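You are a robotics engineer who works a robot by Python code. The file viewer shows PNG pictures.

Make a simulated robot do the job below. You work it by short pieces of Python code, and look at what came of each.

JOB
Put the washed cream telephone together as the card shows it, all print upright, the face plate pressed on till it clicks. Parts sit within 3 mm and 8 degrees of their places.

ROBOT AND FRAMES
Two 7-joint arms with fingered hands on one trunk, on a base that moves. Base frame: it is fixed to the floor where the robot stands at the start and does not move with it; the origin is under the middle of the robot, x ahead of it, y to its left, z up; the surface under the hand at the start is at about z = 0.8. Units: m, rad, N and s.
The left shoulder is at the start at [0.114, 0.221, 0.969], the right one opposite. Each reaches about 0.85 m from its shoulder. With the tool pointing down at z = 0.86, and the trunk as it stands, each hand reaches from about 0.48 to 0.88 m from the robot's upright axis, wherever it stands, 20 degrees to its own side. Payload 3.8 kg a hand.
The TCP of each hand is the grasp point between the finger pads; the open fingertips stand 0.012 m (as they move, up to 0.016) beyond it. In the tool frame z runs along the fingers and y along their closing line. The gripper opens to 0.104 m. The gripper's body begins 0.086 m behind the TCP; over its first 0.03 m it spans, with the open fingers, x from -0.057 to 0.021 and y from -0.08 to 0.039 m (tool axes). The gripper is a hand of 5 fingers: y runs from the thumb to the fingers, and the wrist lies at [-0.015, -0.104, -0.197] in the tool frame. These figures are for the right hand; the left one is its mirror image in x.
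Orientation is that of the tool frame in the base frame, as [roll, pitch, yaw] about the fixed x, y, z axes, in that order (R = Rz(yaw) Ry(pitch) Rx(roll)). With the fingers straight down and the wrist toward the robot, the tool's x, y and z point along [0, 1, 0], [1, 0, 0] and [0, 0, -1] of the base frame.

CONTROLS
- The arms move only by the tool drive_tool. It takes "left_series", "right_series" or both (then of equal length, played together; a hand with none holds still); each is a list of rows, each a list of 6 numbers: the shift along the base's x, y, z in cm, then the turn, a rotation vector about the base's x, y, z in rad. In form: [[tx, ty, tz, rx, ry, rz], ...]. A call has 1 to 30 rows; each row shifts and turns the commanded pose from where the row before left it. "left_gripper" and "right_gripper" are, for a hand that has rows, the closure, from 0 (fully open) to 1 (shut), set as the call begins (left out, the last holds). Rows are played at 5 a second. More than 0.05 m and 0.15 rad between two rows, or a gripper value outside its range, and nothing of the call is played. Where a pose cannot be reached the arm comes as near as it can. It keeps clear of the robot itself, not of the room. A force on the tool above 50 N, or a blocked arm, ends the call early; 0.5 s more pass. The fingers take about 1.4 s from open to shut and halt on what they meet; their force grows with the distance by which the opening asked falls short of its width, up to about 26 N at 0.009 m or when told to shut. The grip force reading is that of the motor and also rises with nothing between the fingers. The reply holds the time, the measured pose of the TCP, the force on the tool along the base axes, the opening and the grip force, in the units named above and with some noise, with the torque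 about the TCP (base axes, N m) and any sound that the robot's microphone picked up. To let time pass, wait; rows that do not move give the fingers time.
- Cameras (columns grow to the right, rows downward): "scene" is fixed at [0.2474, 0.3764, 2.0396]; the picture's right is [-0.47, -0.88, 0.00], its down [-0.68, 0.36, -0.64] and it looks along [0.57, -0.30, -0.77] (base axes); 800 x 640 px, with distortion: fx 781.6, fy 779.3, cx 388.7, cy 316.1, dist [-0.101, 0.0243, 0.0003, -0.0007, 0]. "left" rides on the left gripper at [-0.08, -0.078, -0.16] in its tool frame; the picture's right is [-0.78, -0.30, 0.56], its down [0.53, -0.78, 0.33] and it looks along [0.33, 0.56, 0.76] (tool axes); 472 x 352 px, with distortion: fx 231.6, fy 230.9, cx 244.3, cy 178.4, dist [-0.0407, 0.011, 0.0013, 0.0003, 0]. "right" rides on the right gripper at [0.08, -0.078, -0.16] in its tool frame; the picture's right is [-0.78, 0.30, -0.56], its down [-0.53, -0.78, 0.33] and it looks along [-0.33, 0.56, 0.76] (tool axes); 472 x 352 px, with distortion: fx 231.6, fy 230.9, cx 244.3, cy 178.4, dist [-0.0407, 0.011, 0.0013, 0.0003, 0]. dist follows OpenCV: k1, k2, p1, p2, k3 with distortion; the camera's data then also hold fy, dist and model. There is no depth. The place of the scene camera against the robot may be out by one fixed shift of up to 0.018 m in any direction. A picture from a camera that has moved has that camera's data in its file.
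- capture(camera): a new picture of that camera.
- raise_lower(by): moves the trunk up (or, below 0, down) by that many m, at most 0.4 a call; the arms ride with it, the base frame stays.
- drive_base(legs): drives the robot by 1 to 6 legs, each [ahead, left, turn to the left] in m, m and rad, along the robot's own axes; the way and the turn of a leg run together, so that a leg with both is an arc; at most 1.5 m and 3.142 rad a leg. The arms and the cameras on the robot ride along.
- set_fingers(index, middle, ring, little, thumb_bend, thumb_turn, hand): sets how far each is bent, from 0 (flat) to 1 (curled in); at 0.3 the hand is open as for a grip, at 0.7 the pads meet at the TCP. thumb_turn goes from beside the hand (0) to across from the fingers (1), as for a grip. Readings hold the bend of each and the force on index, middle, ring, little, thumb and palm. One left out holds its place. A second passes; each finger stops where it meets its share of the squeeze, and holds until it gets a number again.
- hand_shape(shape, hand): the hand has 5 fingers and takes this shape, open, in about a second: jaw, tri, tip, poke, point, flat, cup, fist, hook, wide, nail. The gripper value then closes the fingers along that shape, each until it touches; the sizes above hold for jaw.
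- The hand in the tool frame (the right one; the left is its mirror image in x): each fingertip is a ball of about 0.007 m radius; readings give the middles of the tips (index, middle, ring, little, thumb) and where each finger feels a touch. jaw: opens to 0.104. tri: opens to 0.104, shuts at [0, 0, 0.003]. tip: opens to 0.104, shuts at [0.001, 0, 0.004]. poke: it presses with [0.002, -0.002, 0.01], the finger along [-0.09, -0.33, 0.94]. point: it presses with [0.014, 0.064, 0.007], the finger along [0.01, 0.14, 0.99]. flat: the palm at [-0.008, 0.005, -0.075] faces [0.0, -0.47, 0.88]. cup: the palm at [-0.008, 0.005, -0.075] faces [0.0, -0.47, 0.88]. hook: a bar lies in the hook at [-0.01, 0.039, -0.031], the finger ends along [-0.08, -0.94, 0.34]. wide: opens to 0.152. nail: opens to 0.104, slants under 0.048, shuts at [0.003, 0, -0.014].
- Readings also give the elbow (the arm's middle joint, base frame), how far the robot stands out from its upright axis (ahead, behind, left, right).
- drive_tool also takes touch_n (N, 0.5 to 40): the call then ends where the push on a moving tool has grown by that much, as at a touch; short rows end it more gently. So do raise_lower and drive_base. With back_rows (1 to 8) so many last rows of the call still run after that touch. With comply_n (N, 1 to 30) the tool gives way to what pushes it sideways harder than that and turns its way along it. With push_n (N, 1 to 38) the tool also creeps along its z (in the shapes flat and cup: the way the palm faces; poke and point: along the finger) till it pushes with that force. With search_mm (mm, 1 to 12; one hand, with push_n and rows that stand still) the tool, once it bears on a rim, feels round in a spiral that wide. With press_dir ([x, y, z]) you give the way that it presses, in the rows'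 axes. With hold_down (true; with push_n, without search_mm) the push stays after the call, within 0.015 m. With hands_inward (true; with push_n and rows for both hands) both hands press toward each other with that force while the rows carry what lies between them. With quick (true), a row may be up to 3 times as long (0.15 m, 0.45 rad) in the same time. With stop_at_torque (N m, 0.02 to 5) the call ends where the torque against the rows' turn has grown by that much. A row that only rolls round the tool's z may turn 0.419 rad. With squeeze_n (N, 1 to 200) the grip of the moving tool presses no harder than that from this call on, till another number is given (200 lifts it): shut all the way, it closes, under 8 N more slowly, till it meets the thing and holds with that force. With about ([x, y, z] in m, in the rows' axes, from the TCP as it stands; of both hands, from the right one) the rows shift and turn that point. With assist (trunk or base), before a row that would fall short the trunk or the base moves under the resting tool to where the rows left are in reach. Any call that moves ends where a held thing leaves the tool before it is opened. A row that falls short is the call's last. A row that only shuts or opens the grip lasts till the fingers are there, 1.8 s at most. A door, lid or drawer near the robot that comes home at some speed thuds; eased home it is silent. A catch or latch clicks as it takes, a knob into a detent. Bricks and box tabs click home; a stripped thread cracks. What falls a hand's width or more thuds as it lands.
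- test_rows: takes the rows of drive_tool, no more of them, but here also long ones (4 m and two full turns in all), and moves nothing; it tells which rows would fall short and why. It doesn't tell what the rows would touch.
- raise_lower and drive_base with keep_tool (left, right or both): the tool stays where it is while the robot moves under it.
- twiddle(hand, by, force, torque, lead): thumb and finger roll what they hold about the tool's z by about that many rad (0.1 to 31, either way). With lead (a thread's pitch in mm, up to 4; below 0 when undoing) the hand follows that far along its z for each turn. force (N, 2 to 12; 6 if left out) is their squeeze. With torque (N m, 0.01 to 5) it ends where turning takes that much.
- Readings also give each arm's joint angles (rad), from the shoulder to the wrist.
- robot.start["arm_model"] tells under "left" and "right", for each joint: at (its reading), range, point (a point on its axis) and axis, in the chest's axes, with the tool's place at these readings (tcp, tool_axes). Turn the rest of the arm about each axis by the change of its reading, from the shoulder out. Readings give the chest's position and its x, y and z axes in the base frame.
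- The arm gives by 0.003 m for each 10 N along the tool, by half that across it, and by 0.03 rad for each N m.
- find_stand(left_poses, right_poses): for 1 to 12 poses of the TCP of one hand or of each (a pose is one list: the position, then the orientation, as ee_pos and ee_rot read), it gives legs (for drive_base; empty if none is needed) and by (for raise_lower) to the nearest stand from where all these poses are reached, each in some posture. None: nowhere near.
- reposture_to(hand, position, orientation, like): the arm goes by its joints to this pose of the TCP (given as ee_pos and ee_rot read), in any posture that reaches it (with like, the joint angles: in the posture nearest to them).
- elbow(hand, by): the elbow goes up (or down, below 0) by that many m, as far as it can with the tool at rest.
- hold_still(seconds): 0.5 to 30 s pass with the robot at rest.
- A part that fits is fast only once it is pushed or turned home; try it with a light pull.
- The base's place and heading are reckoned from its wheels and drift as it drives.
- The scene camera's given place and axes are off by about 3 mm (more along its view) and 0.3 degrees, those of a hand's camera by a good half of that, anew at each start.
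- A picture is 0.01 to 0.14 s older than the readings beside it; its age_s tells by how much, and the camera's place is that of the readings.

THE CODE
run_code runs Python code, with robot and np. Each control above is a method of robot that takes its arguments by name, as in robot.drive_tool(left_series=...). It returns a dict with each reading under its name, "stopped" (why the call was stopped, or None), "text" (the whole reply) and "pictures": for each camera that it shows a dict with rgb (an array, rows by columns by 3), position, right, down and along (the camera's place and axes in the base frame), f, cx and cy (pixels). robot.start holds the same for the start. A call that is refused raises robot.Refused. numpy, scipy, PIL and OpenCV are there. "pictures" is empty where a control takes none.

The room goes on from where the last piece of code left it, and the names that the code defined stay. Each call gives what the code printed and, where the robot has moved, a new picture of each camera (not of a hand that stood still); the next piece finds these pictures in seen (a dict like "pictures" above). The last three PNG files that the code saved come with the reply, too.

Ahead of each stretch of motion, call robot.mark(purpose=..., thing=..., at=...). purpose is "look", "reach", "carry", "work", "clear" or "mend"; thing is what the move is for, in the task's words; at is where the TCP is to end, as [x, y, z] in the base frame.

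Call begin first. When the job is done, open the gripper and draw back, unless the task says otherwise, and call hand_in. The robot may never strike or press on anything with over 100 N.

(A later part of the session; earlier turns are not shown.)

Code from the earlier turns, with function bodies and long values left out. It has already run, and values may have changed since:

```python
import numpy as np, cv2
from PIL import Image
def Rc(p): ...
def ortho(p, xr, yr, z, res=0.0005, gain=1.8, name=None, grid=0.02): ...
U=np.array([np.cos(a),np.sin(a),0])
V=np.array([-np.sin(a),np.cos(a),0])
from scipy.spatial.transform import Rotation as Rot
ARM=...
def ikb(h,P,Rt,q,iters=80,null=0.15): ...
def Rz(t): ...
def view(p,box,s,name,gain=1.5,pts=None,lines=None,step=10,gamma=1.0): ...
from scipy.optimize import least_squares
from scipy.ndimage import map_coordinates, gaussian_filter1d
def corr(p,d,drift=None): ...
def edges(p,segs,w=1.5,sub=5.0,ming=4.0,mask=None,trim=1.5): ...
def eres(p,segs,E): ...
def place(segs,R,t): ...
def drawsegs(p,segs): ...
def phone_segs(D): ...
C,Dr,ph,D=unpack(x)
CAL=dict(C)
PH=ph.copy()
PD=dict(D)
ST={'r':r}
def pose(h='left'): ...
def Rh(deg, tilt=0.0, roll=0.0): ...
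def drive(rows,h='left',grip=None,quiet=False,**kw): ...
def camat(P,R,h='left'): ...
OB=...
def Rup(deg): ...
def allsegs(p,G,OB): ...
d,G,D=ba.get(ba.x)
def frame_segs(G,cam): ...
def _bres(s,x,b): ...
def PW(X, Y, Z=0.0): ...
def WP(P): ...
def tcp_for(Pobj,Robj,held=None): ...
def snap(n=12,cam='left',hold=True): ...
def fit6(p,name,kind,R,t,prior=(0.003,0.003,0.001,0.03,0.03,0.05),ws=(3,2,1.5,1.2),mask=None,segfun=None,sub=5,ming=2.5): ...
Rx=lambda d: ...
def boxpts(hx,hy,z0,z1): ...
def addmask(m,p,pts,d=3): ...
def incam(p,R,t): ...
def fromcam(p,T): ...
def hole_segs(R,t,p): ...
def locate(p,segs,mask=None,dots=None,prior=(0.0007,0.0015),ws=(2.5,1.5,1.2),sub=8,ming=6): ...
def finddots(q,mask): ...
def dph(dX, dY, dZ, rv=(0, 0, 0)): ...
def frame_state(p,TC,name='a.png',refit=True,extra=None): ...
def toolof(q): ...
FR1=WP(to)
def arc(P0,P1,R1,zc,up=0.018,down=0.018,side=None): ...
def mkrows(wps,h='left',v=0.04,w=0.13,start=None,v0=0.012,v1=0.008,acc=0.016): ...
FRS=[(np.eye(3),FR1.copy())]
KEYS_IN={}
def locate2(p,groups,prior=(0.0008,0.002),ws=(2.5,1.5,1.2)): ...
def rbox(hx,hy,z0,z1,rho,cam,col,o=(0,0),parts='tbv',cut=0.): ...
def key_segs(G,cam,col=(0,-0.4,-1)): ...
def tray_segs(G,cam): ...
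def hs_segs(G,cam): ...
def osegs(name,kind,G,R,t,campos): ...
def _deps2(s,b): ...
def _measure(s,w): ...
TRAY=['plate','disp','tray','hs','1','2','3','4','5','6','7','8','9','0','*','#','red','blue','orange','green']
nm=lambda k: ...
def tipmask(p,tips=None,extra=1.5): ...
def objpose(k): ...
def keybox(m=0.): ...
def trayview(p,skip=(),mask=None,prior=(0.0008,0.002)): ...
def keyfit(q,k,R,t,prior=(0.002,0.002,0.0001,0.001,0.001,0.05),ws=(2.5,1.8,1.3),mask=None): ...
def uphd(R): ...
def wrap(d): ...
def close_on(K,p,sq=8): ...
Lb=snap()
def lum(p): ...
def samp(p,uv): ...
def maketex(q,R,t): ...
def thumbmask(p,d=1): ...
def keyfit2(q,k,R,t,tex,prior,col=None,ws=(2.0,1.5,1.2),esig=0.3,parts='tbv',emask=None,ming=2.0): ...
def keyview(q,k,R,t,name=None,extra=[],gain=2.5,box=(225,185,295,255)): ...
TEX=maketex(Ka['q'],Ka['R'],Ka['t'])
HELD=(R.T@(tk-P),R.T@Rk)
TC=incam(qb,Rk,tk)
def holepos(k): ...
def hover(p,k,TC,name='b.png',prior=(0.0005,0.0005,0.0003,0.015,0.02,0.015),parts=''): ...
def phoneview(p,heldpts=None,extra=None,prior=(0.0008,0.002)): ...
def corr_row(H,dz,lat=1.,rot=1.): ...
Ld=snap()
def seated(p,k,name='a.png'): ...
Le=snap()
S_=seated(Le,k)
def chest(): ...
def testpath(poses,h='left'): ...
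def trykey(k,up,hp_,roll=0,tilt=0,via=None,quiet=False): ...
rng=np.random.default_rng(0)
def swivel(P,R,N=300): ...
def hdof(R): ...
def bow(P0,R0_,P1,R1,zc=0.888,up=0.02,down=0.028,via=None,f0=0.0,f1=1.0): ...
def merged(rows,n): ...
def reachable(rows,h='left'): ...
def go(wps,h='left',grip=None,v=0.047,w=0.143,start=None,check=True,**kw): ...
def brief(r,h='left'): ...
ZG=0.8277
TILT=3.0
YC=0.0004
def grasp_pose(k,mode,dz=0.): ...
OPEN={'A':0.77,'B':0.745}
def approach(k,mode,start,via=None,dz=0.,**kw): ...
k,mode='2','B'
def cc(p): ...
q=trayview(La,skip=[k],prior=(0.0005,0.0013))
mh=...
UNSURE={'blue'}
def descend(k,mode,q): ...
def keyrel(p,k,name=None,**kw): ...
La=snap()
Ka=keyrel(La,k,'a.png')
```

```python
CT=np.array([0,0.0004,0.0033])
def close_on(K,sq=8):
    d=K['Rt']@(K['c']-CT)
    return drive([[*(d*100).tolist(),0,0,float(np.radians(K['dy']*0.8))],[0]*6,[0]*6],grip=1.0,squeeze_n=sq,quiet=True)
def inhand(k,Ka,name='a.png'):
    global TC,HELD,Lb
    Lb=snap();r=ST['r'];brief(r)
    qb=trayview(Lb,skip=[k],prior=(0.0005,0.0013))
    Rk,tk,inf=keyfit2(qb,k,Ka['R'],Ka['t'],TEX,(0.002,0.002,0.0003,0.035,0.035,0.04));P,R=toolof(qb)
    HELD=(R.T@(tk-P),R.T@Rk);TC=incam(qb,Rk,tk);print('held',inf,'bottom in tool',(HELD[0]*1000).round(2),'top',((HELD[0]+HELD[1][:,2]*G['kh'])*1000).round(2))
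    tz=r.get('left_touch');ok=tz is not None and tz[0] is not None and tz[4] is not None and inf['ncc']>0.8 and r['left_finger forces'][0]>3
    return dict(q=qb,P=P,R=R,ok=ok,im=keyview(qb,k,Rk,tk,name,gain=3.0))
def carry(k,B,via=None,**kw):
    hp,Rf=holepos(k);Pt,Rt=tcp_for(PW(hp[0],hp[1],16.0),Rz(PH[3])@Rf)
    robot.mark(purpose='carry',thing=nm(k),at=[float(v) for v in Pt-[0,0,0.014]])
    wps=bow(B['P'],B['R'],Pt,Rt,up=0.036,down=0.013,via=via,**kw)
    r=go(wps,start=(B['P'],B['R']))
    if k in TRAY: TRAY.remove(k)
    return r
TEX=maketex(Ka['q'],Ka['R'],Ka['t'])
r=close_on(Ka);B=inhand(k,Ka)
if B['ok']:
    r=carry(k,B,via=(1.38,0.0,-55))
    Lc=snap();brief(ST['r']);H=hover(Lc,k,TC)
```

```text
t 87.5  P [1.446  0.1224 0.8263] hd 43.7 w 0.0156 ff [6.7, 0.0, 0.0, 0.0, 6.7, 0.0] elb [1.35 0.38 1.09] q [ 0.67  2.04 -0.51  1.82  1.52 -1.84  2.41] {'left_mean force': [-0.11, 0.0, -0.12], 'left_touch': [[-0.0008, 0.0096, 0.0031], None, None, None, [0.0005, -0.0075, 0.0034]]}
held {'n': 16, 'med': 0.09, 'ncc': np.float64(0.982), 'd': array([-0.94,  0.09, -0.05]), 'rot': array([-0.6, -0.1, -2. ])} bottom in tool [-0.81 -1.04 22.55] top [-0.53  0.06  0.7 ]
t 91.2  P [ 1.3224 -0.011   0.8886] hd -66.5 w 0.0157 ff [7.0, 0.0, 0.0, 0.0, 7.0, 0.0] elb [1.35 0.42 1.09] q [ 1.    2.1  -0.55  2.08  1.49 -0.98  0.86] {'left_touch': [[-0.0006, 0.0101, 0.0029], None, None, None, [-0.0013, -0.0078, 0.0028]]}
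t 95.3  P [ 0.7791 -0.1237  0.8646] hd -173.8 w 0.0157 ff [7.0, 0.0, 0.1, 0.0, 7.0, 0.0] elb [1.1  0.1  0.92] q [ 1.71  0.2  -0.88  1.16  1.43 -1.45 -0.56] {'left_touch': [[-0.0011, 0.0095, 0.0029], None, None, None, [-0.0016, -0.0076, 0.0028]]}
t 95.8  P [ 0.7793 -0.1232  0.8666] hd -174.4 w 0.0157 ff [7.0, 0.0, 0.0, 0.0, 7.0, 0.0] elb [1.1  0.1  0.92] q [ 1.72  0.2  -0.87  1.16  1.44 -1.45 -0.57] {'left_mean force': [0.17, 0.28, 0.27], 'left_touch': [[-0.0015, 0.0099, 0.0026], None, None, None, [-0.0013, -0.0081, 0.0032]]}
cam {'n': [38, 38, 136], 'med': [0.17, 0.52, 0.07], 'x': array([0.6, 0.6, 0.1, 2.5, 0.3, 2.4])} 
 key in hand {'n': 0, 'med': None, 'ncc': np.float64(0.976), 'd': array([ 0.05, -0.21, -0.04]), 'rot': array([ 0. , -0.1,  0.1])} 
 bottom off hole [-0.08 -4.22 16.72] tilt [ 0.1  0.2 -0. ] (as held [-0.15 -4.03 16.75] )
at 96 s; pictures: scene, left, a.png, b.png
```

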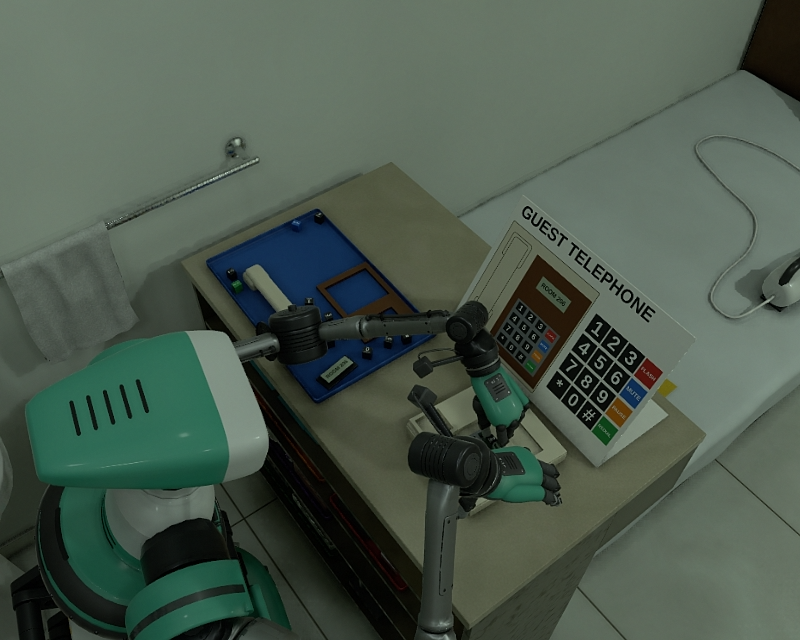

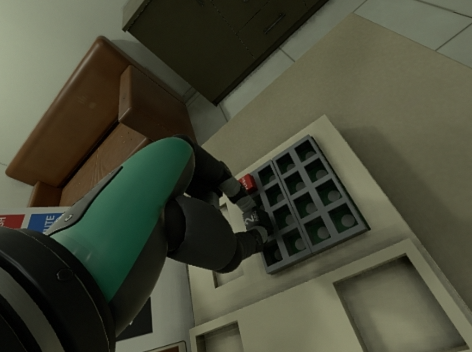

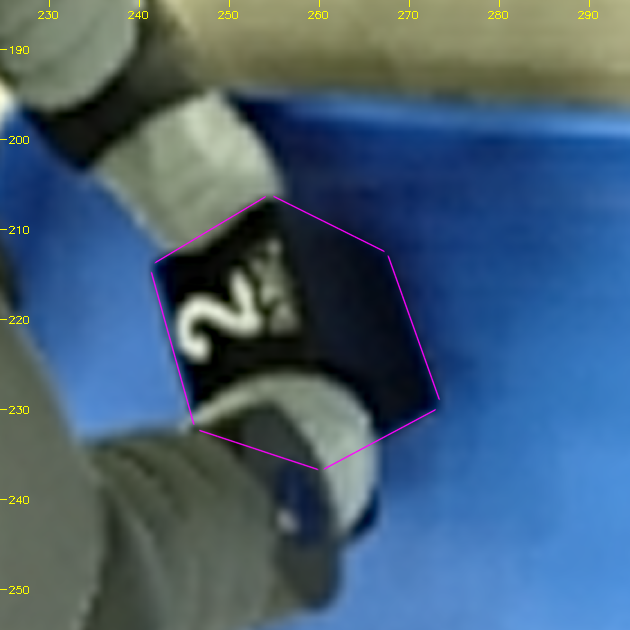

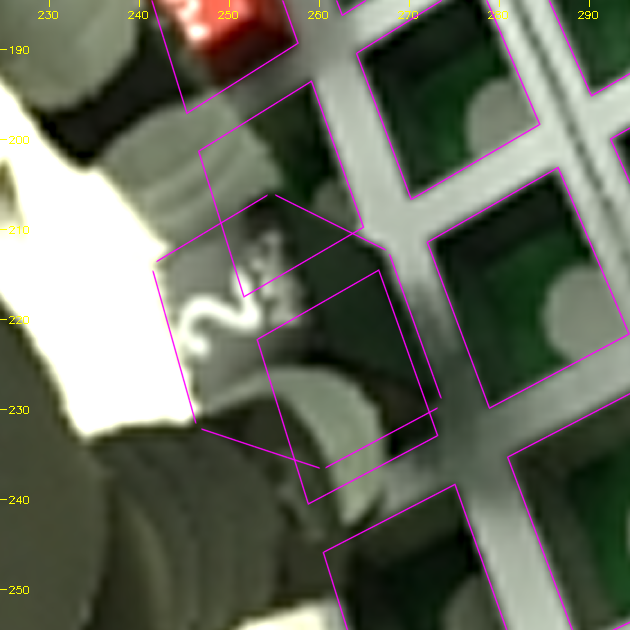

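```python
def align(k,H,tol=0.45,zt=14.2,nmax=3):
    global Lc
    for it in range(nmax):
        if np.abs(H['e'][:2]).max()<(tol*2 if H['e'][2]<15.5 else tol*1.6) and np.abs(H['rv']).max()<1.2: break
        dz=min(0,zt-H['e'][2]);big=np.abs(H['rv']).max()>0.8
        drive([corr_row(H,dz*0.4,rot=0.8 if big else 0),dph(0,0,dz*0.6)],quiet=True)
        Lc=snap();H=hover(Lc,k,TC)
    return H
def hover(p,k,TC,name='b.png',prior=(0.0005,0.0005,0.0003,0.015,0.02,0.015),parts=''):
    q=phoneview(p,keybox(0.0005)@TC[0].T+TC[1]);R0_,t0=fromcam(q,TC)
    R,t,inf=keyfit2(q,k,R0_,t0,TEX,prior,parts=parts,ws=(1.5,));hp,Rf=holepos(k);Rp=Rz(PH[3])@Rf
    e=WP(t)-hp;e0=WP(t0)-hp;rv=np.degrees(Rot.from_matrix(Rp.T@R).as_rotvec())
    print('hover: cam',q['inf']['n'],q['inf']['med'],'ncc',inf['ncc'],'moved',inf['d'],inf['rot'],'| off hole',e.round(2),'tilt',rv.round(1),'(as held',e0.round(2),')')
    if np.abs(inf['d']).max()<0.4: e=(e+e0)/2
    im=keyview(q,k,R,t,name,extra=sum([hole_segs(Rz(PH[3])@Rf,PW(*tf),q) for Rf,tf in FRS],[]),gain=2.0)
    return dict(q=q,R=R,t=t,e=e,rv=rv,im=im,inf=inf)
def insert(k,H,zend=3.0):
    global Ld
    e=H['e'];n1=max(1,int(round((e[2]-10.5)/1.2)));s1=(e[2]-10.5)/n1;rest=max(0,10.5-zend);n2=int(np.ceil(rest/1.7))
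    rows=[dph(-e[0]*0.9,-e[1]*0.9,-s1)]+[dph(0,0,-s1)]*(n1-1)+[dph(0,0,-rest/max(n2,1))]*n2
    r=drive(rows,touch_n=2.0,quiet=True)
    Ld=snap();print(r['stopped'] and r['stopped'][:60]);brief(ST['r'])
    return hover(Ld,k,incam(H['q'],H['R'],H['t']),name='c.png',prior=(0.001,0.001,0.001,0.05,0.08,0.05))
H=align(k,H);H2=insert(k,H)
```

```text
hover: cam [38, 36, 144] [0.2, 0.52, 0.08] ncc 0.975 moved [ 0.04 -0.2  -0.04] [0.  0.  0.1] | off hole [ 0.12  0.08 13.98] tilt [ 0.   0.2 -0. ] (as held [ 0.08  0.28 14.01] )
None
t 99.5  P [ 0.7806 -0.1286  0.8525] hd -174.3 w 0.0157 ff [6.9, 0.0, 0.0, 0.0, 7.0, 0.0] elb [1.1  0.1  0.92] q [ 1.7   0.2  -0.88  1.14  1.43 -1.44 -0.6 ] {'left_mean force': [-0.19, 0.22, -0.47], 'left_touch': [[-0.0007, 0.0102, 0.0029], None, None, None, [-0.0011, -0.0082, 0.0035]]}
hover: cam [39, 35, 145] [0.23, 0.45, 0.08] ncc 0.956 moved [ 0.03  0.   -0.11] [ 0.1 -0.2 -0.3] | off hole [-0.55  0.65  2.74] tilt [ 0.1  0.1 -0.3] (as held [-0.64  0.63  2.86] )
at 100 s; pictures: scene, left, b.png, c.png
```

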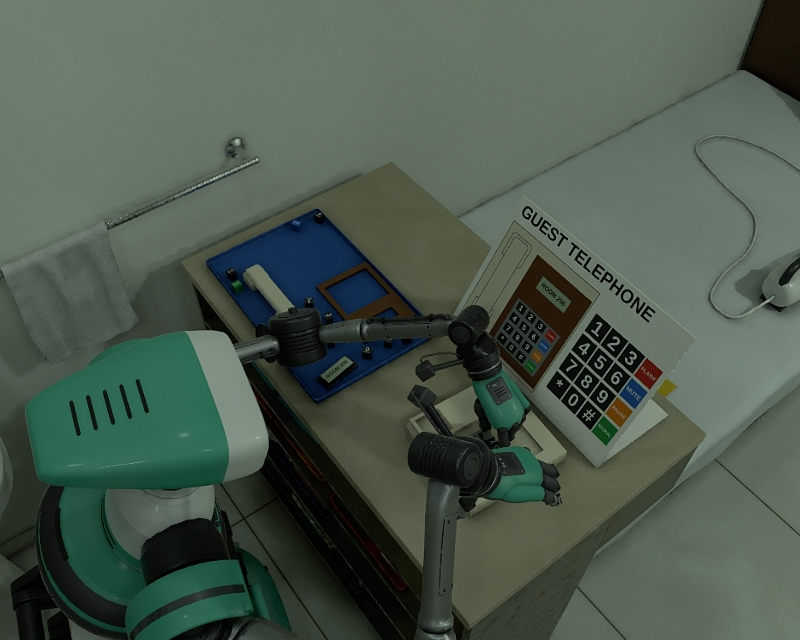

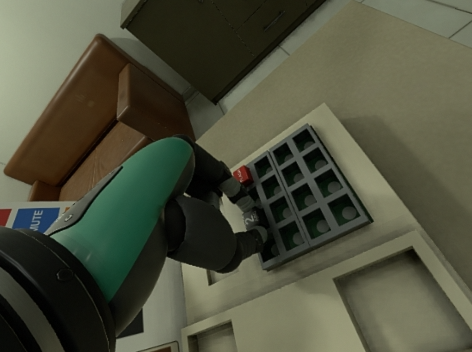

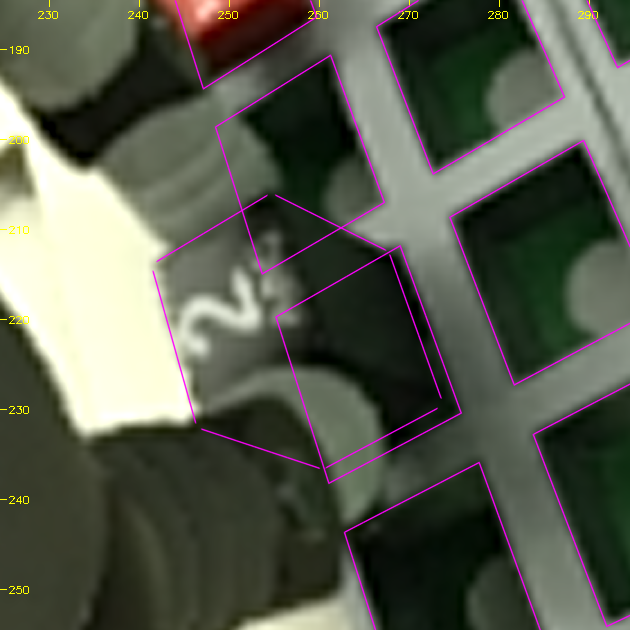

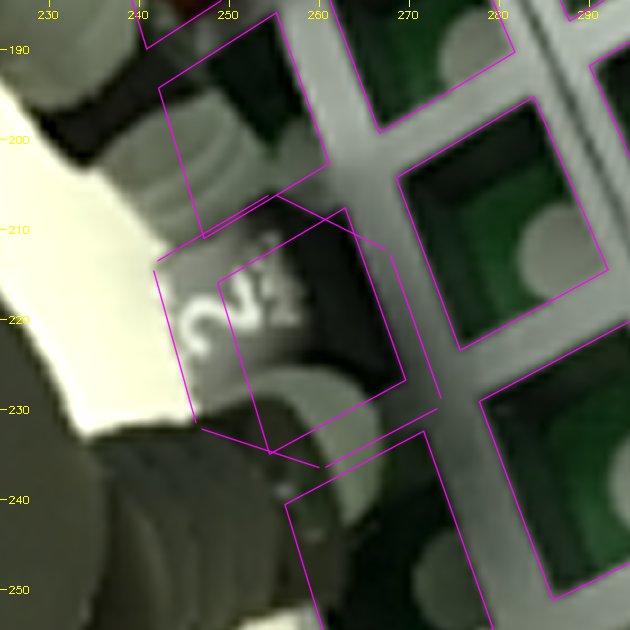

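```python
r=drive([dph(0.3,-1.2,-0.3),dph(0.2,-1.1,-0.3)],quiet=True)
def refit_frames(p,held=None,skipk=None,verbose=True,prior=(0.0008,0.002)):
    """joint fit of camera and both frames' planar poses"""
    Rp=Rz(PH[3]);q=cc(p);ex=None
    if skipk is not None: ex=lambda q,m:addmask(m,q,boxpts(G['ka']+.001,G['kb']+.001,G['fh'],G['kh']+0.003)@Rp.T+PW(*holepos(skipk)[0]),2)
    q1=phoneview(p,held,ex);m=q1['m1'];m2=m.copy()
    for Rf,tf in FRS: m2=addmask(m2,q,boxpts(G['fa']+.001,G['fb']+.002,0.0075,G['fh'])@(Rp@Rf).T+PW(*tf),2)
    sg=place(phone_segs(PD),Rp,PH[:3]);x=np.zeros(12);pr=np.r_[[prior[0]]*3,[prior[1]]*3,[0.4,1.5,0.01]*2]
    loc=frame_segs(G,np.array([0,0,1.]))[4:36]
    fr=lambda x,i:place(loc,Rp@Rz(x[8+3*i])@FRS[i][0],PW(*(FRS[i][1]+[x[6+3*i],x[7+3*i],0])))
    for w in (3,2,1.3):
        qq=corr(q,x[:6]);Es=[edges(qq,sg[4:16],w=w,sub=8,ming=6,mask=m2),edges(qq,sg[16:],w=w,sub=16,ming=6,mask=m2)]+[edges(qq,fr(x,i),w=w,sub=5,ming=2.5,mask=m) for i in (0,1)]
        s_=np.concatenate([np.full(len(E),v) for E,v in zip(Es,(0.4,1.0,0.25,0.25))]);wt=np.ones(len(s_))
        ee=lambda x:(lambda qq:np.concatenate([eres(qq,g,E) for g,E in zip([sg[4:16],sg[16:],fr(x,0),fr(x,1)],Es)]))(corr(q,x[:6]))
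        for it in range(3):
            x=least_squares(lambda x:np.r_[wt*ee(x)/s_,x/pr],x,x_scale=pr).x;wt=1/np.sqrt(1+(ee(x)/(0.3*w/1.3))**2)
    new=[(Rz(x[8+3*i])@FRS[i][0],FRS[i][1]+[x[6+3*i],x[7+3*i],0]) for i in (0,1)]
    if verbose: print('frames',[(t_.round(2).tolist(),round(uphd(R_)-90,2)) for R_,t_ in new],[len(E) for E in Es])
    return new
def release(k,mode,refit=True):
    global Le,FRS
    robot.mark(purpose='clear',thing=nm(k),at=[float(v) for v in pose()[0]+[0,0,0.03]])
    drive([dph(0,0,0.4)],grip=OPEN[mode],quiet=True)
    Le=snap()
    new=refit_frames(Le,skipk=k)
    if refit: FRS=new
    for n in KEYS_IN: KEYS_IN[n]=holepos(n)[0]
    S_=seated(Le,k,'c.png');KEYS_IN[k]=holepos(k)[0];return S_
print(refit_frames(Ld,keybox(0.0005)@TC[0].T+TC[1]))
S_=release(k,mode)
view(Le,(220,100,400,290),6,'a.png',1.5,lines=drawsegs(S_['q'],place(phone_segs(PD),Rz(PH[3]),PH[:3])+sum([hole_segs(Rz(PH[3])@Rf,PW(*tf),S_['q']) for Rf,tf in FRS],[])))
```

```text
frames [([0.17, 23.08, 0.0], np.float64(0.13)), ([-0.31, -21.0, 0.0], np.float64(-0.54))] [40, 39, 51, 94]
[(array([[ 1.    , -0.0022,  0.    ],
       [ 0.0022,  1.    ,  0.    ],
       [ 0.    ,  0.    ,  1.    ]]), array([ 0.1717, 23.0794,  0.    ])), (array([[ 1.    ,  0.0095,  0.    ],
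       [-0.0095,  1.    ,  0.    ],
       [ 0.    ,  0.    ,  1.    ]]), array([ -0.312 , -20.9975,   0.    ]))]
frames [([0.36, 23.04, 0.0], np.float64(0.1)), ([-0.31, -21.01, 0.0], np.float64(-0.55))] [40, 39, 52, 95]
seat: cam {'n': [40, 39, 147], 'med': [0.06, 0.26, 0.07], 'x': array([ 1. , -1.4, -0. , -0.3, -0.3,  0.9])} ncc 0.929 off [ 0.28 -0.18  0.5 ]
at 102 s; pictures: scene, left, c.png, a.png
```

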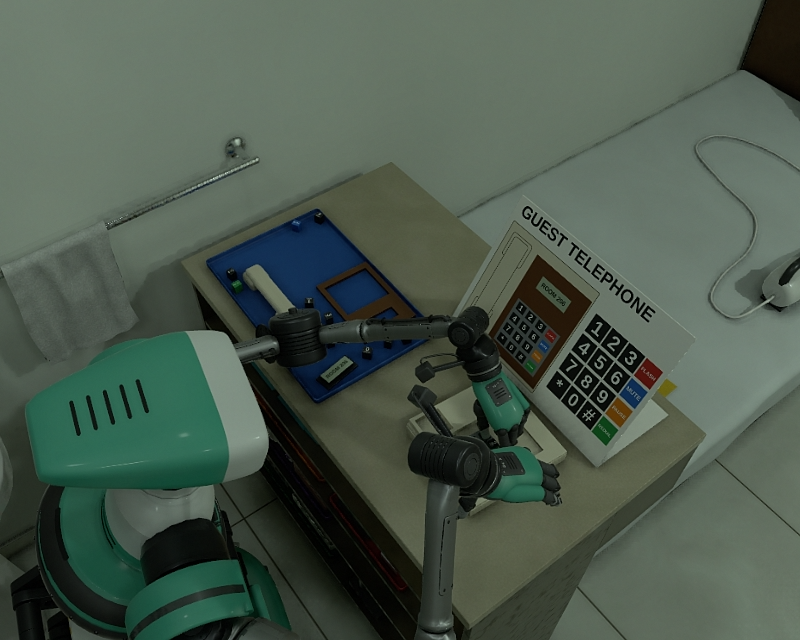

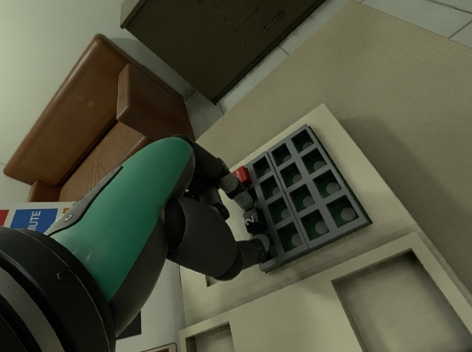

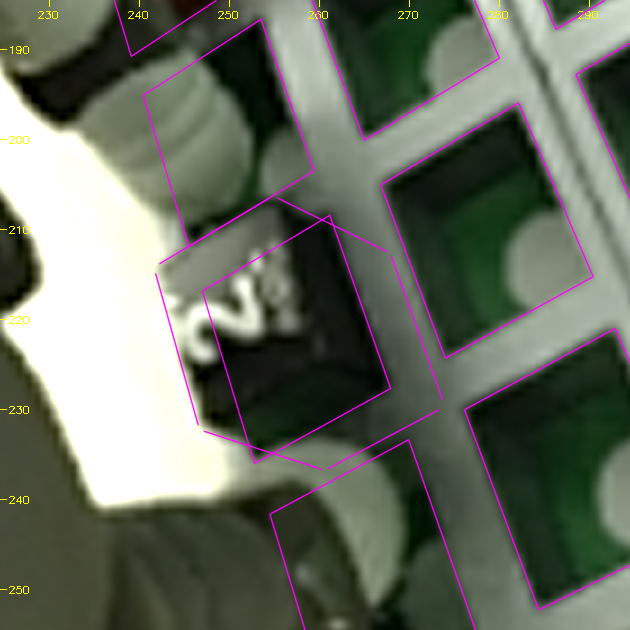

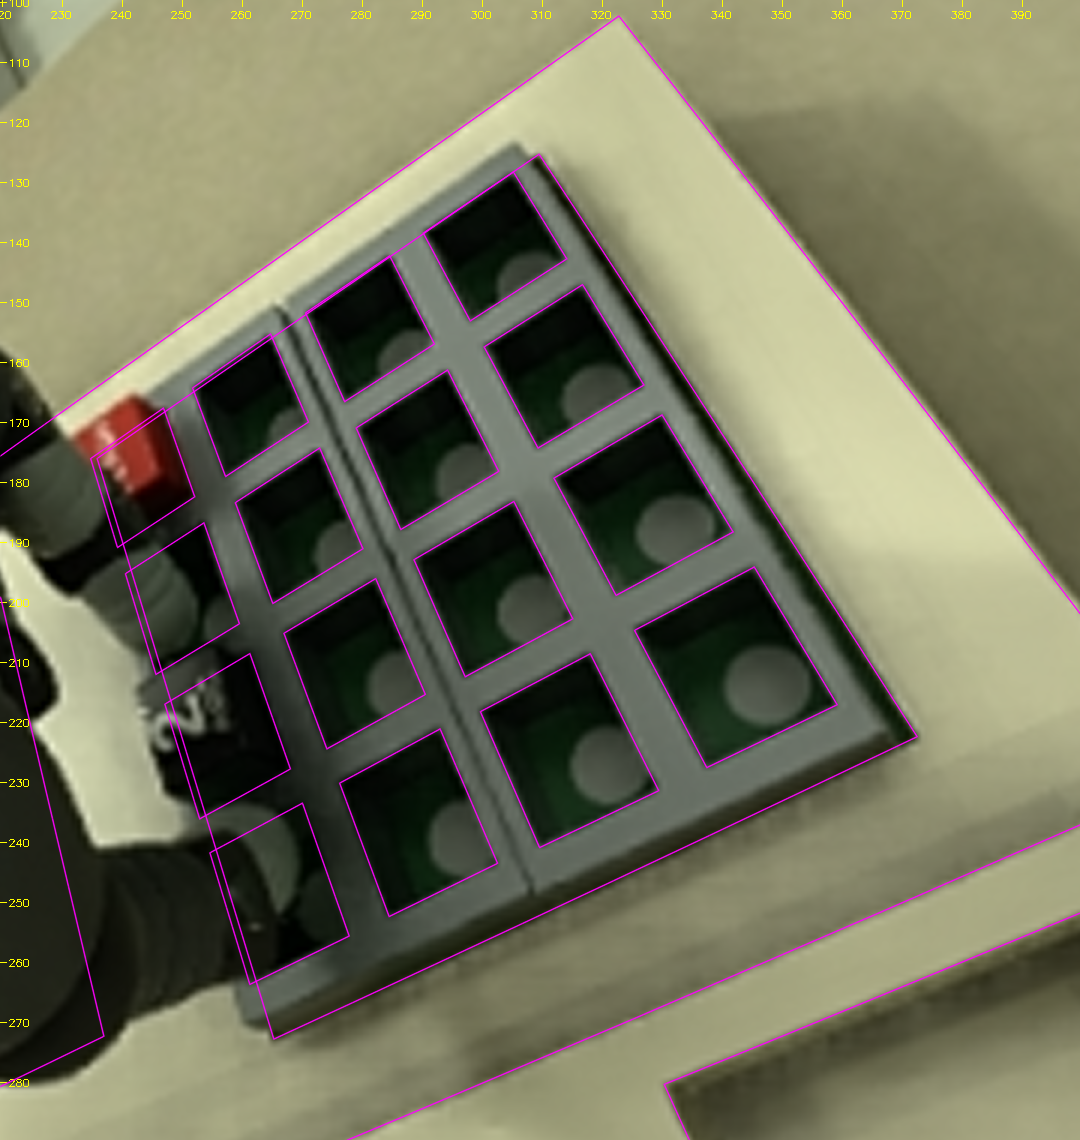

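```python
FRM={'A':[(np.eye(3),FR1*[1,1,0]),(Rz(np.radians(-0.4)),np.array([-0.65,-20.6,0.]))],'B':FRS}
def setmode(mode):
    global FRS
    FRS=FRM[mode]
    for n in KEYS_IN: KEYS_IN[n]=holepos(n)[0]
def sheet(ims,name):
    rows=[np.hstack(ims[i:i+2]+[np.zeros_like(ims[0])]*(2-len(ims[i:i+2]))) for i in range(0,len(ims),2)];Image.fromarray(np.vstack(rows)).save(name)
def pick(k,mode,start,via=None,**kw):
    global La,Ka,TEX,B,IMS
    approach(k,mode,start,via=via,dz=0.0008,**kw)
    La=snap();Ka=keyrel(La,k);IMS=[Ka['im']]
    if np.abs(Ka['c']-CT).max()>0.0045 or abs(Ka['dy'])>8 or Ka['inf']['n']<12: sheet(IMS,'a.png');raise RuntimeError('check before closing')
    TEX=maketex(Ka['q'],Ka['R'],Ka['t'])
    if np.abs(Ka['c']-CT)[1:].max()>0.0016:
        d=Ka['Rt']@(Ka['c']-CT);drive([[*(d*100).tolist(),0,0,float(np.radians(Ka['dy']*0.8))],[0]*6],quiet=True)
        drive([[0]*6]*2,grip=1.0,squeeze_n=8,quiet=True)
    else: close_on(Ka)
    B=inhand(k,Ka,None);IMS.append(B['im'])
    if not B['ok']: sheet(IMS,'a.png');raise RuntimeError('grip doubtful')
def bring(k,mode,via=None,**kw):
    global Lc,H,FRS
    r=carry(k,B,via=via,**kw)
    if r['stopped']: raise RuntimeError(r['stopped'])
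    Lc=snap();setmode(mode)
    FRM[mode]=refit_frames(Lc,keybox(0.0005)@TC[0].T+TC[1]);setmode(mode)
    H=hover(Lc,k,TC,None);H=align(k,H);IMS.append(H['im'])
    if H['inf']['ncc']<0.8 or np.abs(H['inf']['d']).max()>0.8: sheet(IMS,'a.png');raise RuntimeError('key moved in the pinch')
def put(k,mode,zend=3.0):
    global H2,S_
    H2=insert(k,H,zend)
    if H2['e'][2]>max(zend+2.0,6) or np.abs(H2['rv']).max()>5: IMS.append(H2['im']);sheet(IMS,'a.png');raise RuntimeError('not in')
    S_=release(k,mode,refit=False);IMS.append(S_['im']);sheet(IMS,'a.png')
def hover_(p,k,TC,name=None,**kw): return _hover(p,k,TC,None,**kw)
_hover=hover;hover=hover_
_seated=seated
def seated(p,k,name=None): return _seated(p,k,None)
k,mode='1','A'
pick(k,mode,toolof(S_['q']));bring(k,mode);put(k,mode)
```

```text
t 105.9  P [1.2464 0.0211 0.828 ] hd -206.7 w 0.0257 ff [0.0, 0.1, 0.1, 0.0, 0.0, 0.0] elb [1.36 0.28 0.96] q [ 1.66  1.37 -1.09  1.45  2.2  -1.93 -1.69] 
1 cam {'n': [26, 20, 21], 'med': [0.12, 0.31, 0.26], 'x': array([ 0.3, -0.4, -0.5, -0. , -0.9,  0.1])} tool [1.2468 0.0226 0.8298] key [1.2471 0.0196] 152.4 n 16 0.08 | grip point in tool [ 2.56 -1.87  5.31] dyaw -0.8
t 109.1  P [1.2487 0.0171 0.8257] hd -207.9 w 0.0114 ff [6.8, 0.0, 0.0, 0.0, 6.7, 0.0] elb [1.36 0.27 0.96] q [ 1.67  1.35 -1.09  1.43  2.19 -1.95 -1.71] {'left_mean force': [0.2, -0.01, -0.21], 'left_touch': [[-0.0012, 0.0071, 0.0043], None, None, None, [0.0004, -0.0082, 0.0036]]}
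held {'n': 16, 'med': 0.06, 'ncc': np.float64(0.966), 'd': array([ 0.28, -2.98, -0.05]), 'rot': array([-0.7, -0.4,  0. ])} bottom in tool [-1.6  -3.21 23.42] top [-1.44 -1.72  1.59]
t 113.6  P [ 0.8042 -0.129   0.8664] hd -85.5 w 0.0114 ff [6.5, 0.0, 0.1, 0.1, 6.7, 0.1] elb [1.12 0.1  1.01] q [ 2.09  0.29 -1.5   1.52  1.   -1.56  1.36] {'left_touch': [[-0.0012, 0.007, 0.0047], None, None, None, [-0.0003, -0.0082, 0.0029]]}
frames [([0.47, 23.05, 0.0], np.float64(0.02)), ([-0.2, -21.02, 0.0], np.float64(-0.56))] [40, 31, 65, 124]
hover: cam [40, 27, 189] [0.09, 0.1, 0.06] ncc 0.978 moved [ 0.04 -0.05 -0.02] [-0.1  0.  -0.3] | off hole [ 0.15  2.07 16.59] tilt [-0.1 -0.  -0.1] (as held [ 0.13  2.15 16.61] )
hover: cam [42, 29, 190] [0.09, 0.09, 0.06] ncc 0.976 moved [ 0.04 -0.06 -0.03] [-0.2  0.  -0.2] | off hole [-0.25 -0.91 13.04] tilt [-0.1 -0.  -0. ] (as held [-0.28 -0.81 13.07] )
stopped in row 4 (left hand): the force on the tool changed 
t 117.2  P [ 0.804  -0.1254  0.8618] hd -85.6 w 0.0114 ff [6.6, 0.0, 0.1, 0.1, 7.1, 0.1] elb [1.12 0.1  1.01] q [ 2.08  0.29 -1.5   1.53  0.99 -1.56  1.37] {'left_mean force': [-0.21, 0.28, 0.33], 'left_touch': [[-0.0007, 0.0052, 0.0042], None, None, None, [0.0004, -0.0095, 0.0034]]}
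hover: cam [39, 29, 197] [0.08, 0.06, 0.06] ncc 0.982 moved [-0.13 -0.12 -0.07] [-0.6  0.2 -0.8] | off hole [-0.28  0.44 11.73] tilt [-0.7  0.2 -0.9] (as held [-0.09  0.77 11.8 ] )
Traceback (most recent call last):
  File "code60", line 39, in <module>
    pick(k,mode,toolof(S_['q']));bring(k,mode);put(k,mode)
                                               ~~~^^^^^^^^
  File "code60", line 32, in put
    if H2['e'][2]>max(zend+2.0,6) or np.abs(H2['rv']).max()>5: IMS.append(H2['im']);sheet(IMS,'a.png');raise RuntimeError('not in')
                                                                                                       ^^^^^^^^^^^^^^^^^^^^^^^^^^^^
RuntimeError: not in
at 117 s; pictures: scene, left, a.png
```

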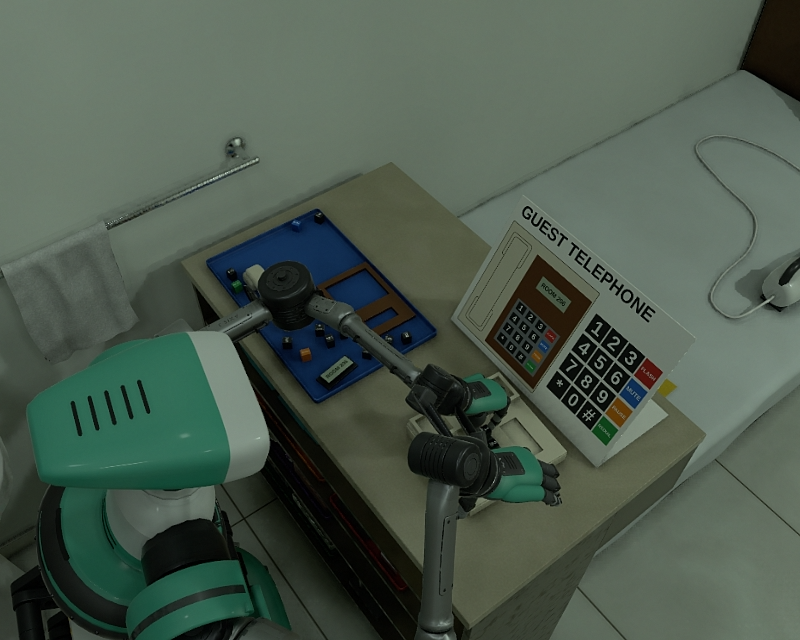

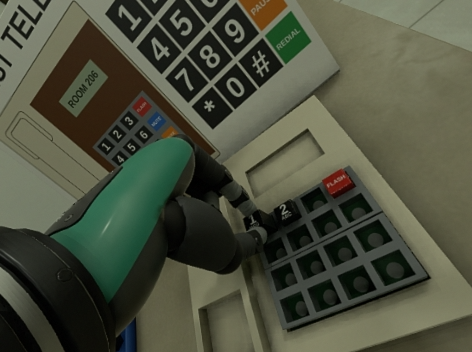

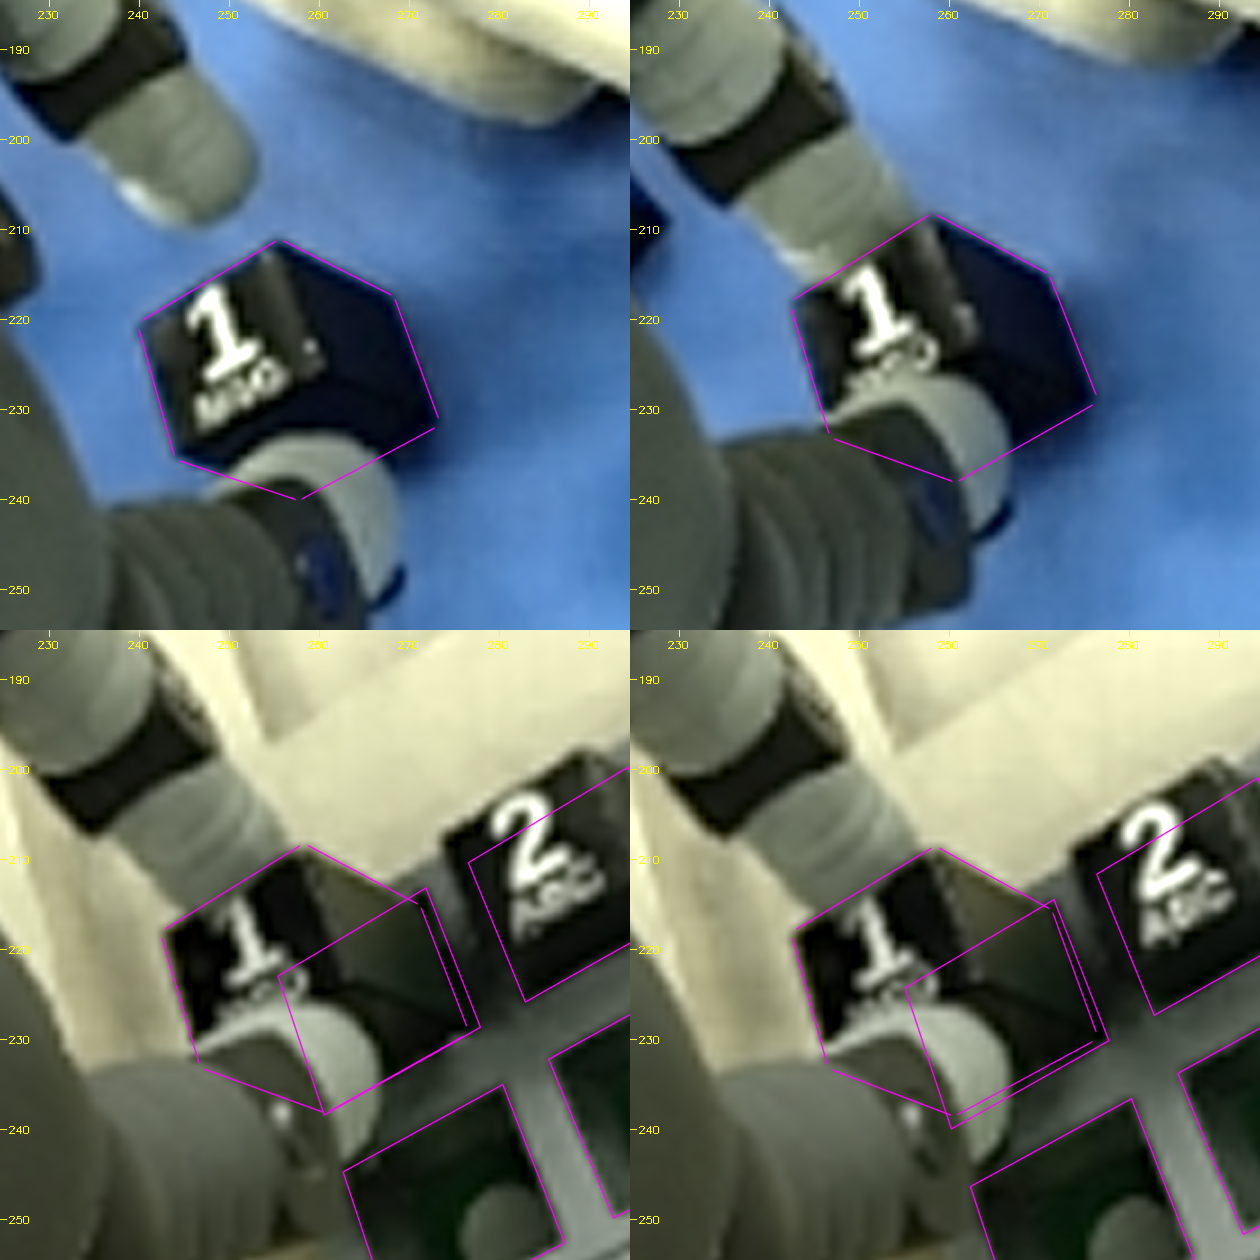

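```python
CMD=[]   # log of (commanded shift, measured pose) for small moves
r=drive([dph(0.15,-0.55,0.1,(0,0,0.6)),dph(0,0,-0.8),dph(0,0,-1.0),dph(0,0,-1.3)]+[dph(0,0,-1.5)]*4,touch_n=3.0)
Ld=snap();brief(ST['r']);H2=hover(Ld,k,incam(H2['q'],H2['R'],H2['t']),prior=(0.001,0.001,0.001,0.05,0.08,0.05))
if H2['e'][2]<6:
    S_=release(k,mode,refit=False);sheet([H2['im'],S_['im']],'a.png')
else: sheet([H2['im']],'a.png')
```

```text
t 119.3  P [ 0.8049 -0.1244  0.8515] hd -85.1 w 0.0114 ff [6.7, 0.0, 0.0, 0.0, 6.7, 0.1] elb [1.12 0.1  1.  ] q [ 2.06  0.29 -1.51  1.54  0.97 -1.56  1.39] {'left_touch': [[-0.0004, 0.0071, 0.0041], None, None, None, [-0.001, -0.0074, 0.0028]]}
t 119.8  P [ 0.805  -0.1242  0.8513] hd -85.1 w 0.0114 ff [6.8, 0.0, 0.1, 0.1, 6.7, 0.1] elb [1.12 0.1  1.  ] q [ 2.06  0.3  -1.51  1.55  0.97 -1.56  1.39] {'left_mean force': [-0.19, 0.2, 0.02], 'left_touch': [[-0.0015, 0.0068, 0.004], None, None, None, [-0.0001, -0.0073, 0.0027]]}
hover: cam [38, 29, 198] [0.13, 0.13, 0.09] ncc 0.982 moved [-0.01  0.02 -0.06] [-0.4 -0.2 -0.2] | off hole [-0.74 -0.97  1.6 ] tilt [-1.2 -0.  -0.6] (as held [-0.79 -0.86  1.66] )
frames [([-0.08, 23.01, 0.0], np.float64(0.04)), ([-0.03, -21.1, 0.0], np.float64(-0.51))] [38, 28, 62, 136]
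seat: cam {'n': [37, 28, 198], 'med': [0.11, 0.13, 0.1], 'x': array([-0.4, -0.1, -0.3, -0.9, -1.8, -1.7])} ncc 0.985 off [-0.52 -0.46  0.76]
at 122 s; pictures: scene, left, a.png
```

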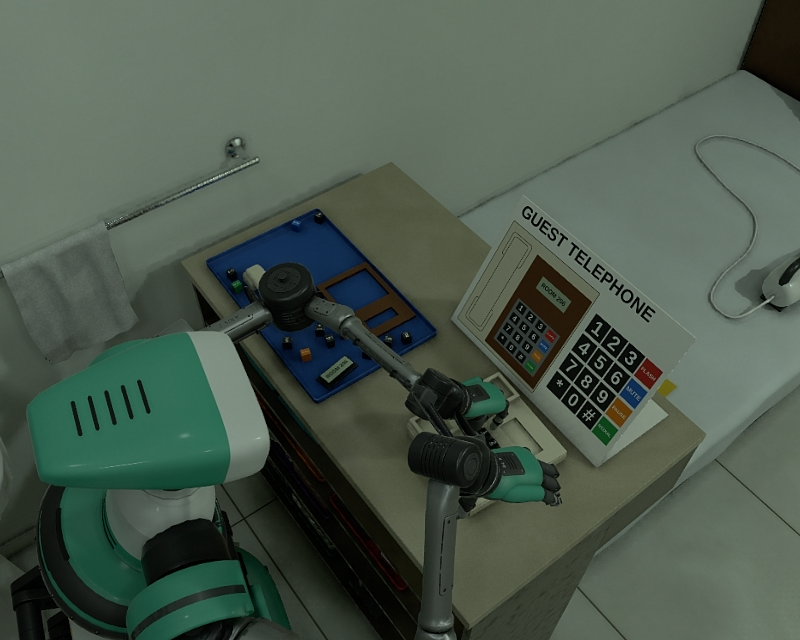

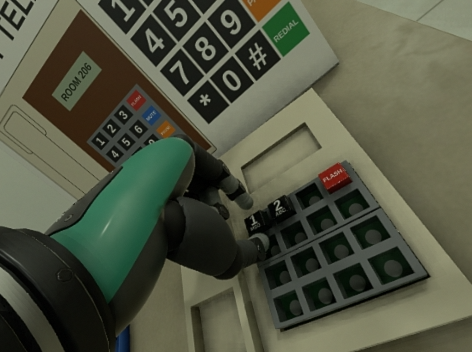

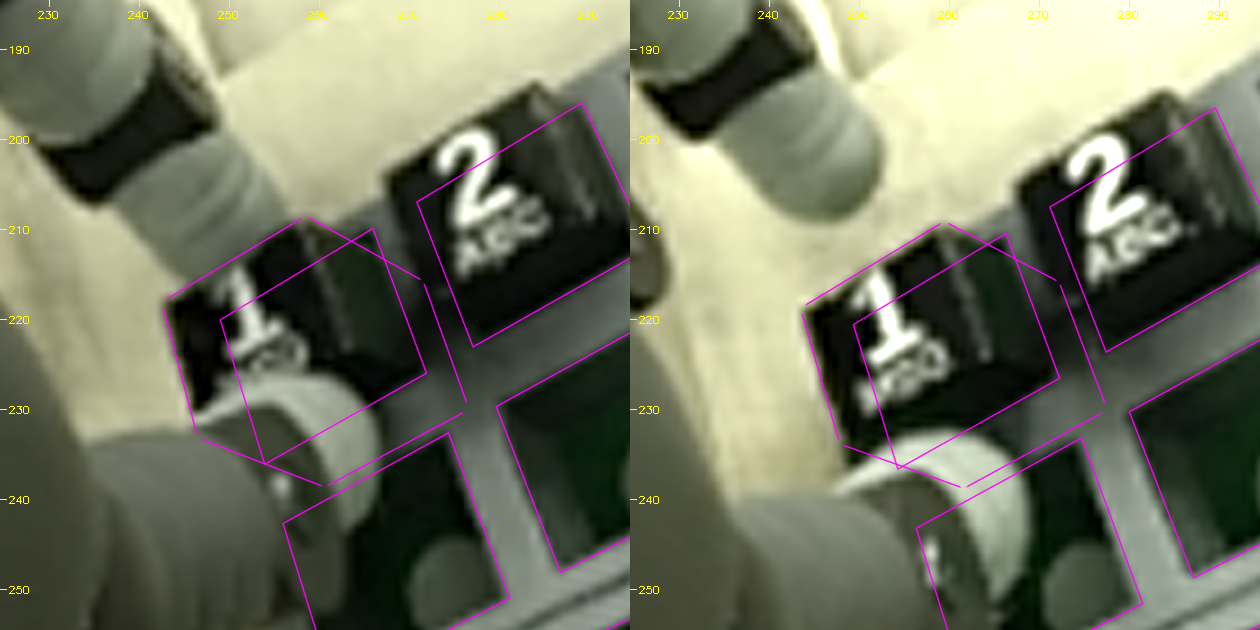

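```python
def pick(k,mode,start,via=None,**kw):
    global La,Ka,TEX,B,IMS
    approach(k,mode,start,via=via,dz=0.017,**kw)
    La=snap();Ka=keyrel(La,k,prior=(0.002,0.002,0.0001,0.001,0.001,0.1 if k in UNSURE else 0.03));IMS=[Ka['im']]
    o=OB[k]
    if np.hypot(*(Ka['t'][:2]-o[1:3]))>0.003 or abs(Ka['dy'])>10 or Ka['inf']['n']<12: sheet(IMS,'a.png');raise RuntimeError('check before descending')
    TEX=maketex(Ka['q'],Ka['R'],Ka['t']);OB[k][1:]=[Ka['t'][0],Ka['t'][1],uphd(Ka['R'])]
    Pg,Rg=grasp_pose(k,mode)
    go([(Pg+[0,0,0.009],Rg),(Pg,Rg)],start=(Ka['P'],Ka['Rt']),v=0.012,check=False,quiet=True)
    drive([[0]*6]*2,grip=1.0,squeeze_n=8,quiet=True)
    B=inhand(k,Ka,None);IMS.append(B['im']);B['top']=(HELD[0]+HELD[1][:,2]*G['kh'])[2]*1000
    if not B['ok'] or B['top']>2.5: sheet(IMS,'a.png');raise RuntimeError('grip doubtful')
def bring(k,mode,via=None,**kw):
    global Lc,H,FRS,EST
    r=carry(k,B,via=via,**kw)
    if r['stopped']: raise RuntimeError(r['stopped'])
    Lc=snap();setmode(mode)
    FRM[mode]=refit_frames(Lc,keybox(0.0005)@TC[0].T+TC[1]);setmode(mode)
    H=hover(Lc,k,TC);EST=[H['e'].copy()]
    for it in range(2):
        if H['inf']['ncc']<0.8 or np.abs(H['inf']['d']).max()>0.8: sheet(IMS+[H['im']],'a.png');raise RuntimeError('key moved in the pinch')
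        b=np.mean(EST,0)
        if np.abs(H['e'][:2]).max()<(0.7 if it==0 else 1.2) and np.abs(H['rv']).max()<1.3: break
        dz=min(0,14.6-b[2]);c=np.r_[-b[:2]*(0.9 if it==0 else 1),dz];Hh=dict(H,e=-c)
        drive([corr_row(Hh,dz*0.4,rot=0.8 if np.abs(H['rv']).max()>0.8 else 0),dph(0,0,dz*0.6)],quiet=True)
        Lc=snap();H=hover(Lc,k,TC);EST=[e+c for e in EST]+[H['e'].copy()]
    IMS.append(H['im'])
def lower(k,lat,z0,zend,touch=4.0):
    global Ld
    n1=max(1,int(round((z0-10.5)/1.2)));s1=(z0-max(10.5,zend))/n1;rest=max(0,10.5-zend);n2=int(np.ceil(rest/1.7))
    rows=[dph(lat[0],lat[1],-s1*0.5),dph(0,0,-s1*0.5)]+[dph(0,0,-s1)]*(n1-1)+[dph(0,0,-rest/max(n2,1))]*n2
    r=drive(rows,touch_n=touch,quiet=True);Ld=snap();print(r['stopped'] and r['stopped'][:40]);brief(ST['r']);return r
def put(k,mode,zend=3.0):
    global H2,S_
    b=0.5*np.mean(EST,0)+0.5*H['e'] if len(EST)>1 else H['e']*[0.7,0.7,1]
    lower(k,-b[:2]*(0.8 if len(EST)>1 else 1),b[2],zend);Hp=H
    for it in range(3):
        H2=hover(Ld,k,incam(Hp['q'],Hp['R'],Hp['t']),prior=(0.001,0.001,0.001,0.05,0.08,0.05))
        if H2['e'][2]<max(zend+1.6,7): break
        if it==2 or np.abs(H2['rv']).max()>4 or H2['e'][2]<10.8 or np.abs(H2['e'][:2]).max()<0.3: IMS.append(H2['im']);sheet(IMS,'a.png');raise RuntimeError('not in')
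        Hp=H2;drive([dph(-0.75*H2['e'][0],-0.75*H2['e'][1],0.3)],quiet=True);lower(k,(0,0),H2['e'][2]+0.3,zend)
    S_=release(k,mode,refit=False);IMS.append(S_['im']);sheet(IMS,'a.png')
k,mode='*','B'
pick(k,mode,toolof(S_['q']));bring(k,mode);put(k,mode)
```

```text
t 125.0  P [1.1738 0.0292 0.8454] hd -113.4 w 0.0259 ff [0.1, 0.0, 0.0, 0.0, 0.1, 0.0] elb [1.38 0.41 0.98] q [ 1.96  1.86 -1.34  2.32  1.62 -1.06  0.17] 
* cam {'n': [58, 58, 22], 'med': [0.19, 0.11, 0.22], 'x': array([ 0.5, -0.6, -0.5, -0.5, -0.2,  0.9])} tool [1.1727 0.0295 0.8458] key [1.1729 0.0295] -23.2 n 20 0.07 | grip point in tool [ 0.27 -1.12 21.47] dyaw 0.1
t 128.5  P [1.1746 0.0303 0.8278] hd -113.4 w 0.012 ff [7.4, 0.1, 0.0, 0.1, 7.4, 0.0] elb [1.38 0.42 0.98] q [ 1.93  1.88 -1.37  2.34  1.59 -1.    0.17] {'left_mean force': [-0.02, -0.08, 0.02], 'left_touch': [[-0.0003, 0.0083, 0.0037], None, None, None, [0.0002, -0.0103, 0.0028]]}
held {'n': 15, 'med': 0.08, 'ncc': np.float64(0.944), 'd': array([-2.71, -0.24, -0.14]), 'rot': array([-0.2,  1. ,  1.2])} bottom in tool [-0.62 -2.78 23.55] top [-0.53 -1.28  1.71]
t 131.7  P [ 0.7968 -0.0608  0.8668] hd -177.5 w 0.0119 ff [7.2, 0.0, 0.0, 0.1, 7.3, 0.0] elb [1.18 0.11 0.98] q [ 1.96  0.51 -1.34  1.51  1.88 -1.16 -0.48] {'left_touch': [[0.0005, 0.0078, 0.004], None, None, None, [0.0, -0.01, 0.0032]]}
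frames [([0.36, 23.04, 0.0], np.float64(0.1)), ([-0.29, -20.93, 0.0], np.float64(-0.46))] [40, 26, 0, 18]
hover: cam [40, 26, 18] [0.1, 0.12, 0.07] ncc 0.957 moved [-0.27  0.22 -0.03] [0.  0.1 0.1] | off hole [ 1.64  0.65 16.15] tilt [ 0.1 -0.   0.1] (as held [ 1.95  0.42 16.18] )
hover: cam [40, 27, 14] [0.06, 0.16, 0.04] ncc 0.957 moved [-0.26  0.24 -0.02] [0.  0.1 0.1] | off hole [-0.97 -0.65 13.42] tilt [ 0.1 -0.1  0.1] (as held [-0.7  -0.89 13.44] )
None
t 136.3  P [ 0.7973 -0.0593  0.852 ] hd -177.3 w 0.0119 ff [7.3, 0.0, 0.1, 0.0, 7.4, 0.0] elb [1.19 0.11 0.97] q [ 1.93  0.52 -1.35  1.53  1.86 -1.14 -0.48] {'left_mean force': [-0.15, 0.02, -0.41], 'left_touch': [[-0.0002, 0.008, 0.0045], None, None, None, [-0.0001, -0.0102, 0.0033]]}
hover: cam [41, 24, 10] [0.11, 0.3, 0.17] ncc 0.956 moved [-0.05  0.08 -0.11] [0.2 1.4 0.3] | off hole [-0.69 -0.14  2.53] tilt [0.3 1.2 0.5] (as held [-0.18 -0.28  2.64] )
frames [([0.36, 23.04, 0.0], np.float64(0.1)), ([-0.45, -21.53, 0.0], np.float64(-0.37))] [41, 24, 0, 13]
seat: cam {'n': [41, 24, 12], 'med': [0.11, 0.29, 0.12], 'x': array([ 0.6,  0.8, -0. ,  0.5,  2. ,  2.7])} ncc 0.975 off [ 0.4  -0.5  -1.05]
at 138 s; pictures: scene, left, a.png
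```

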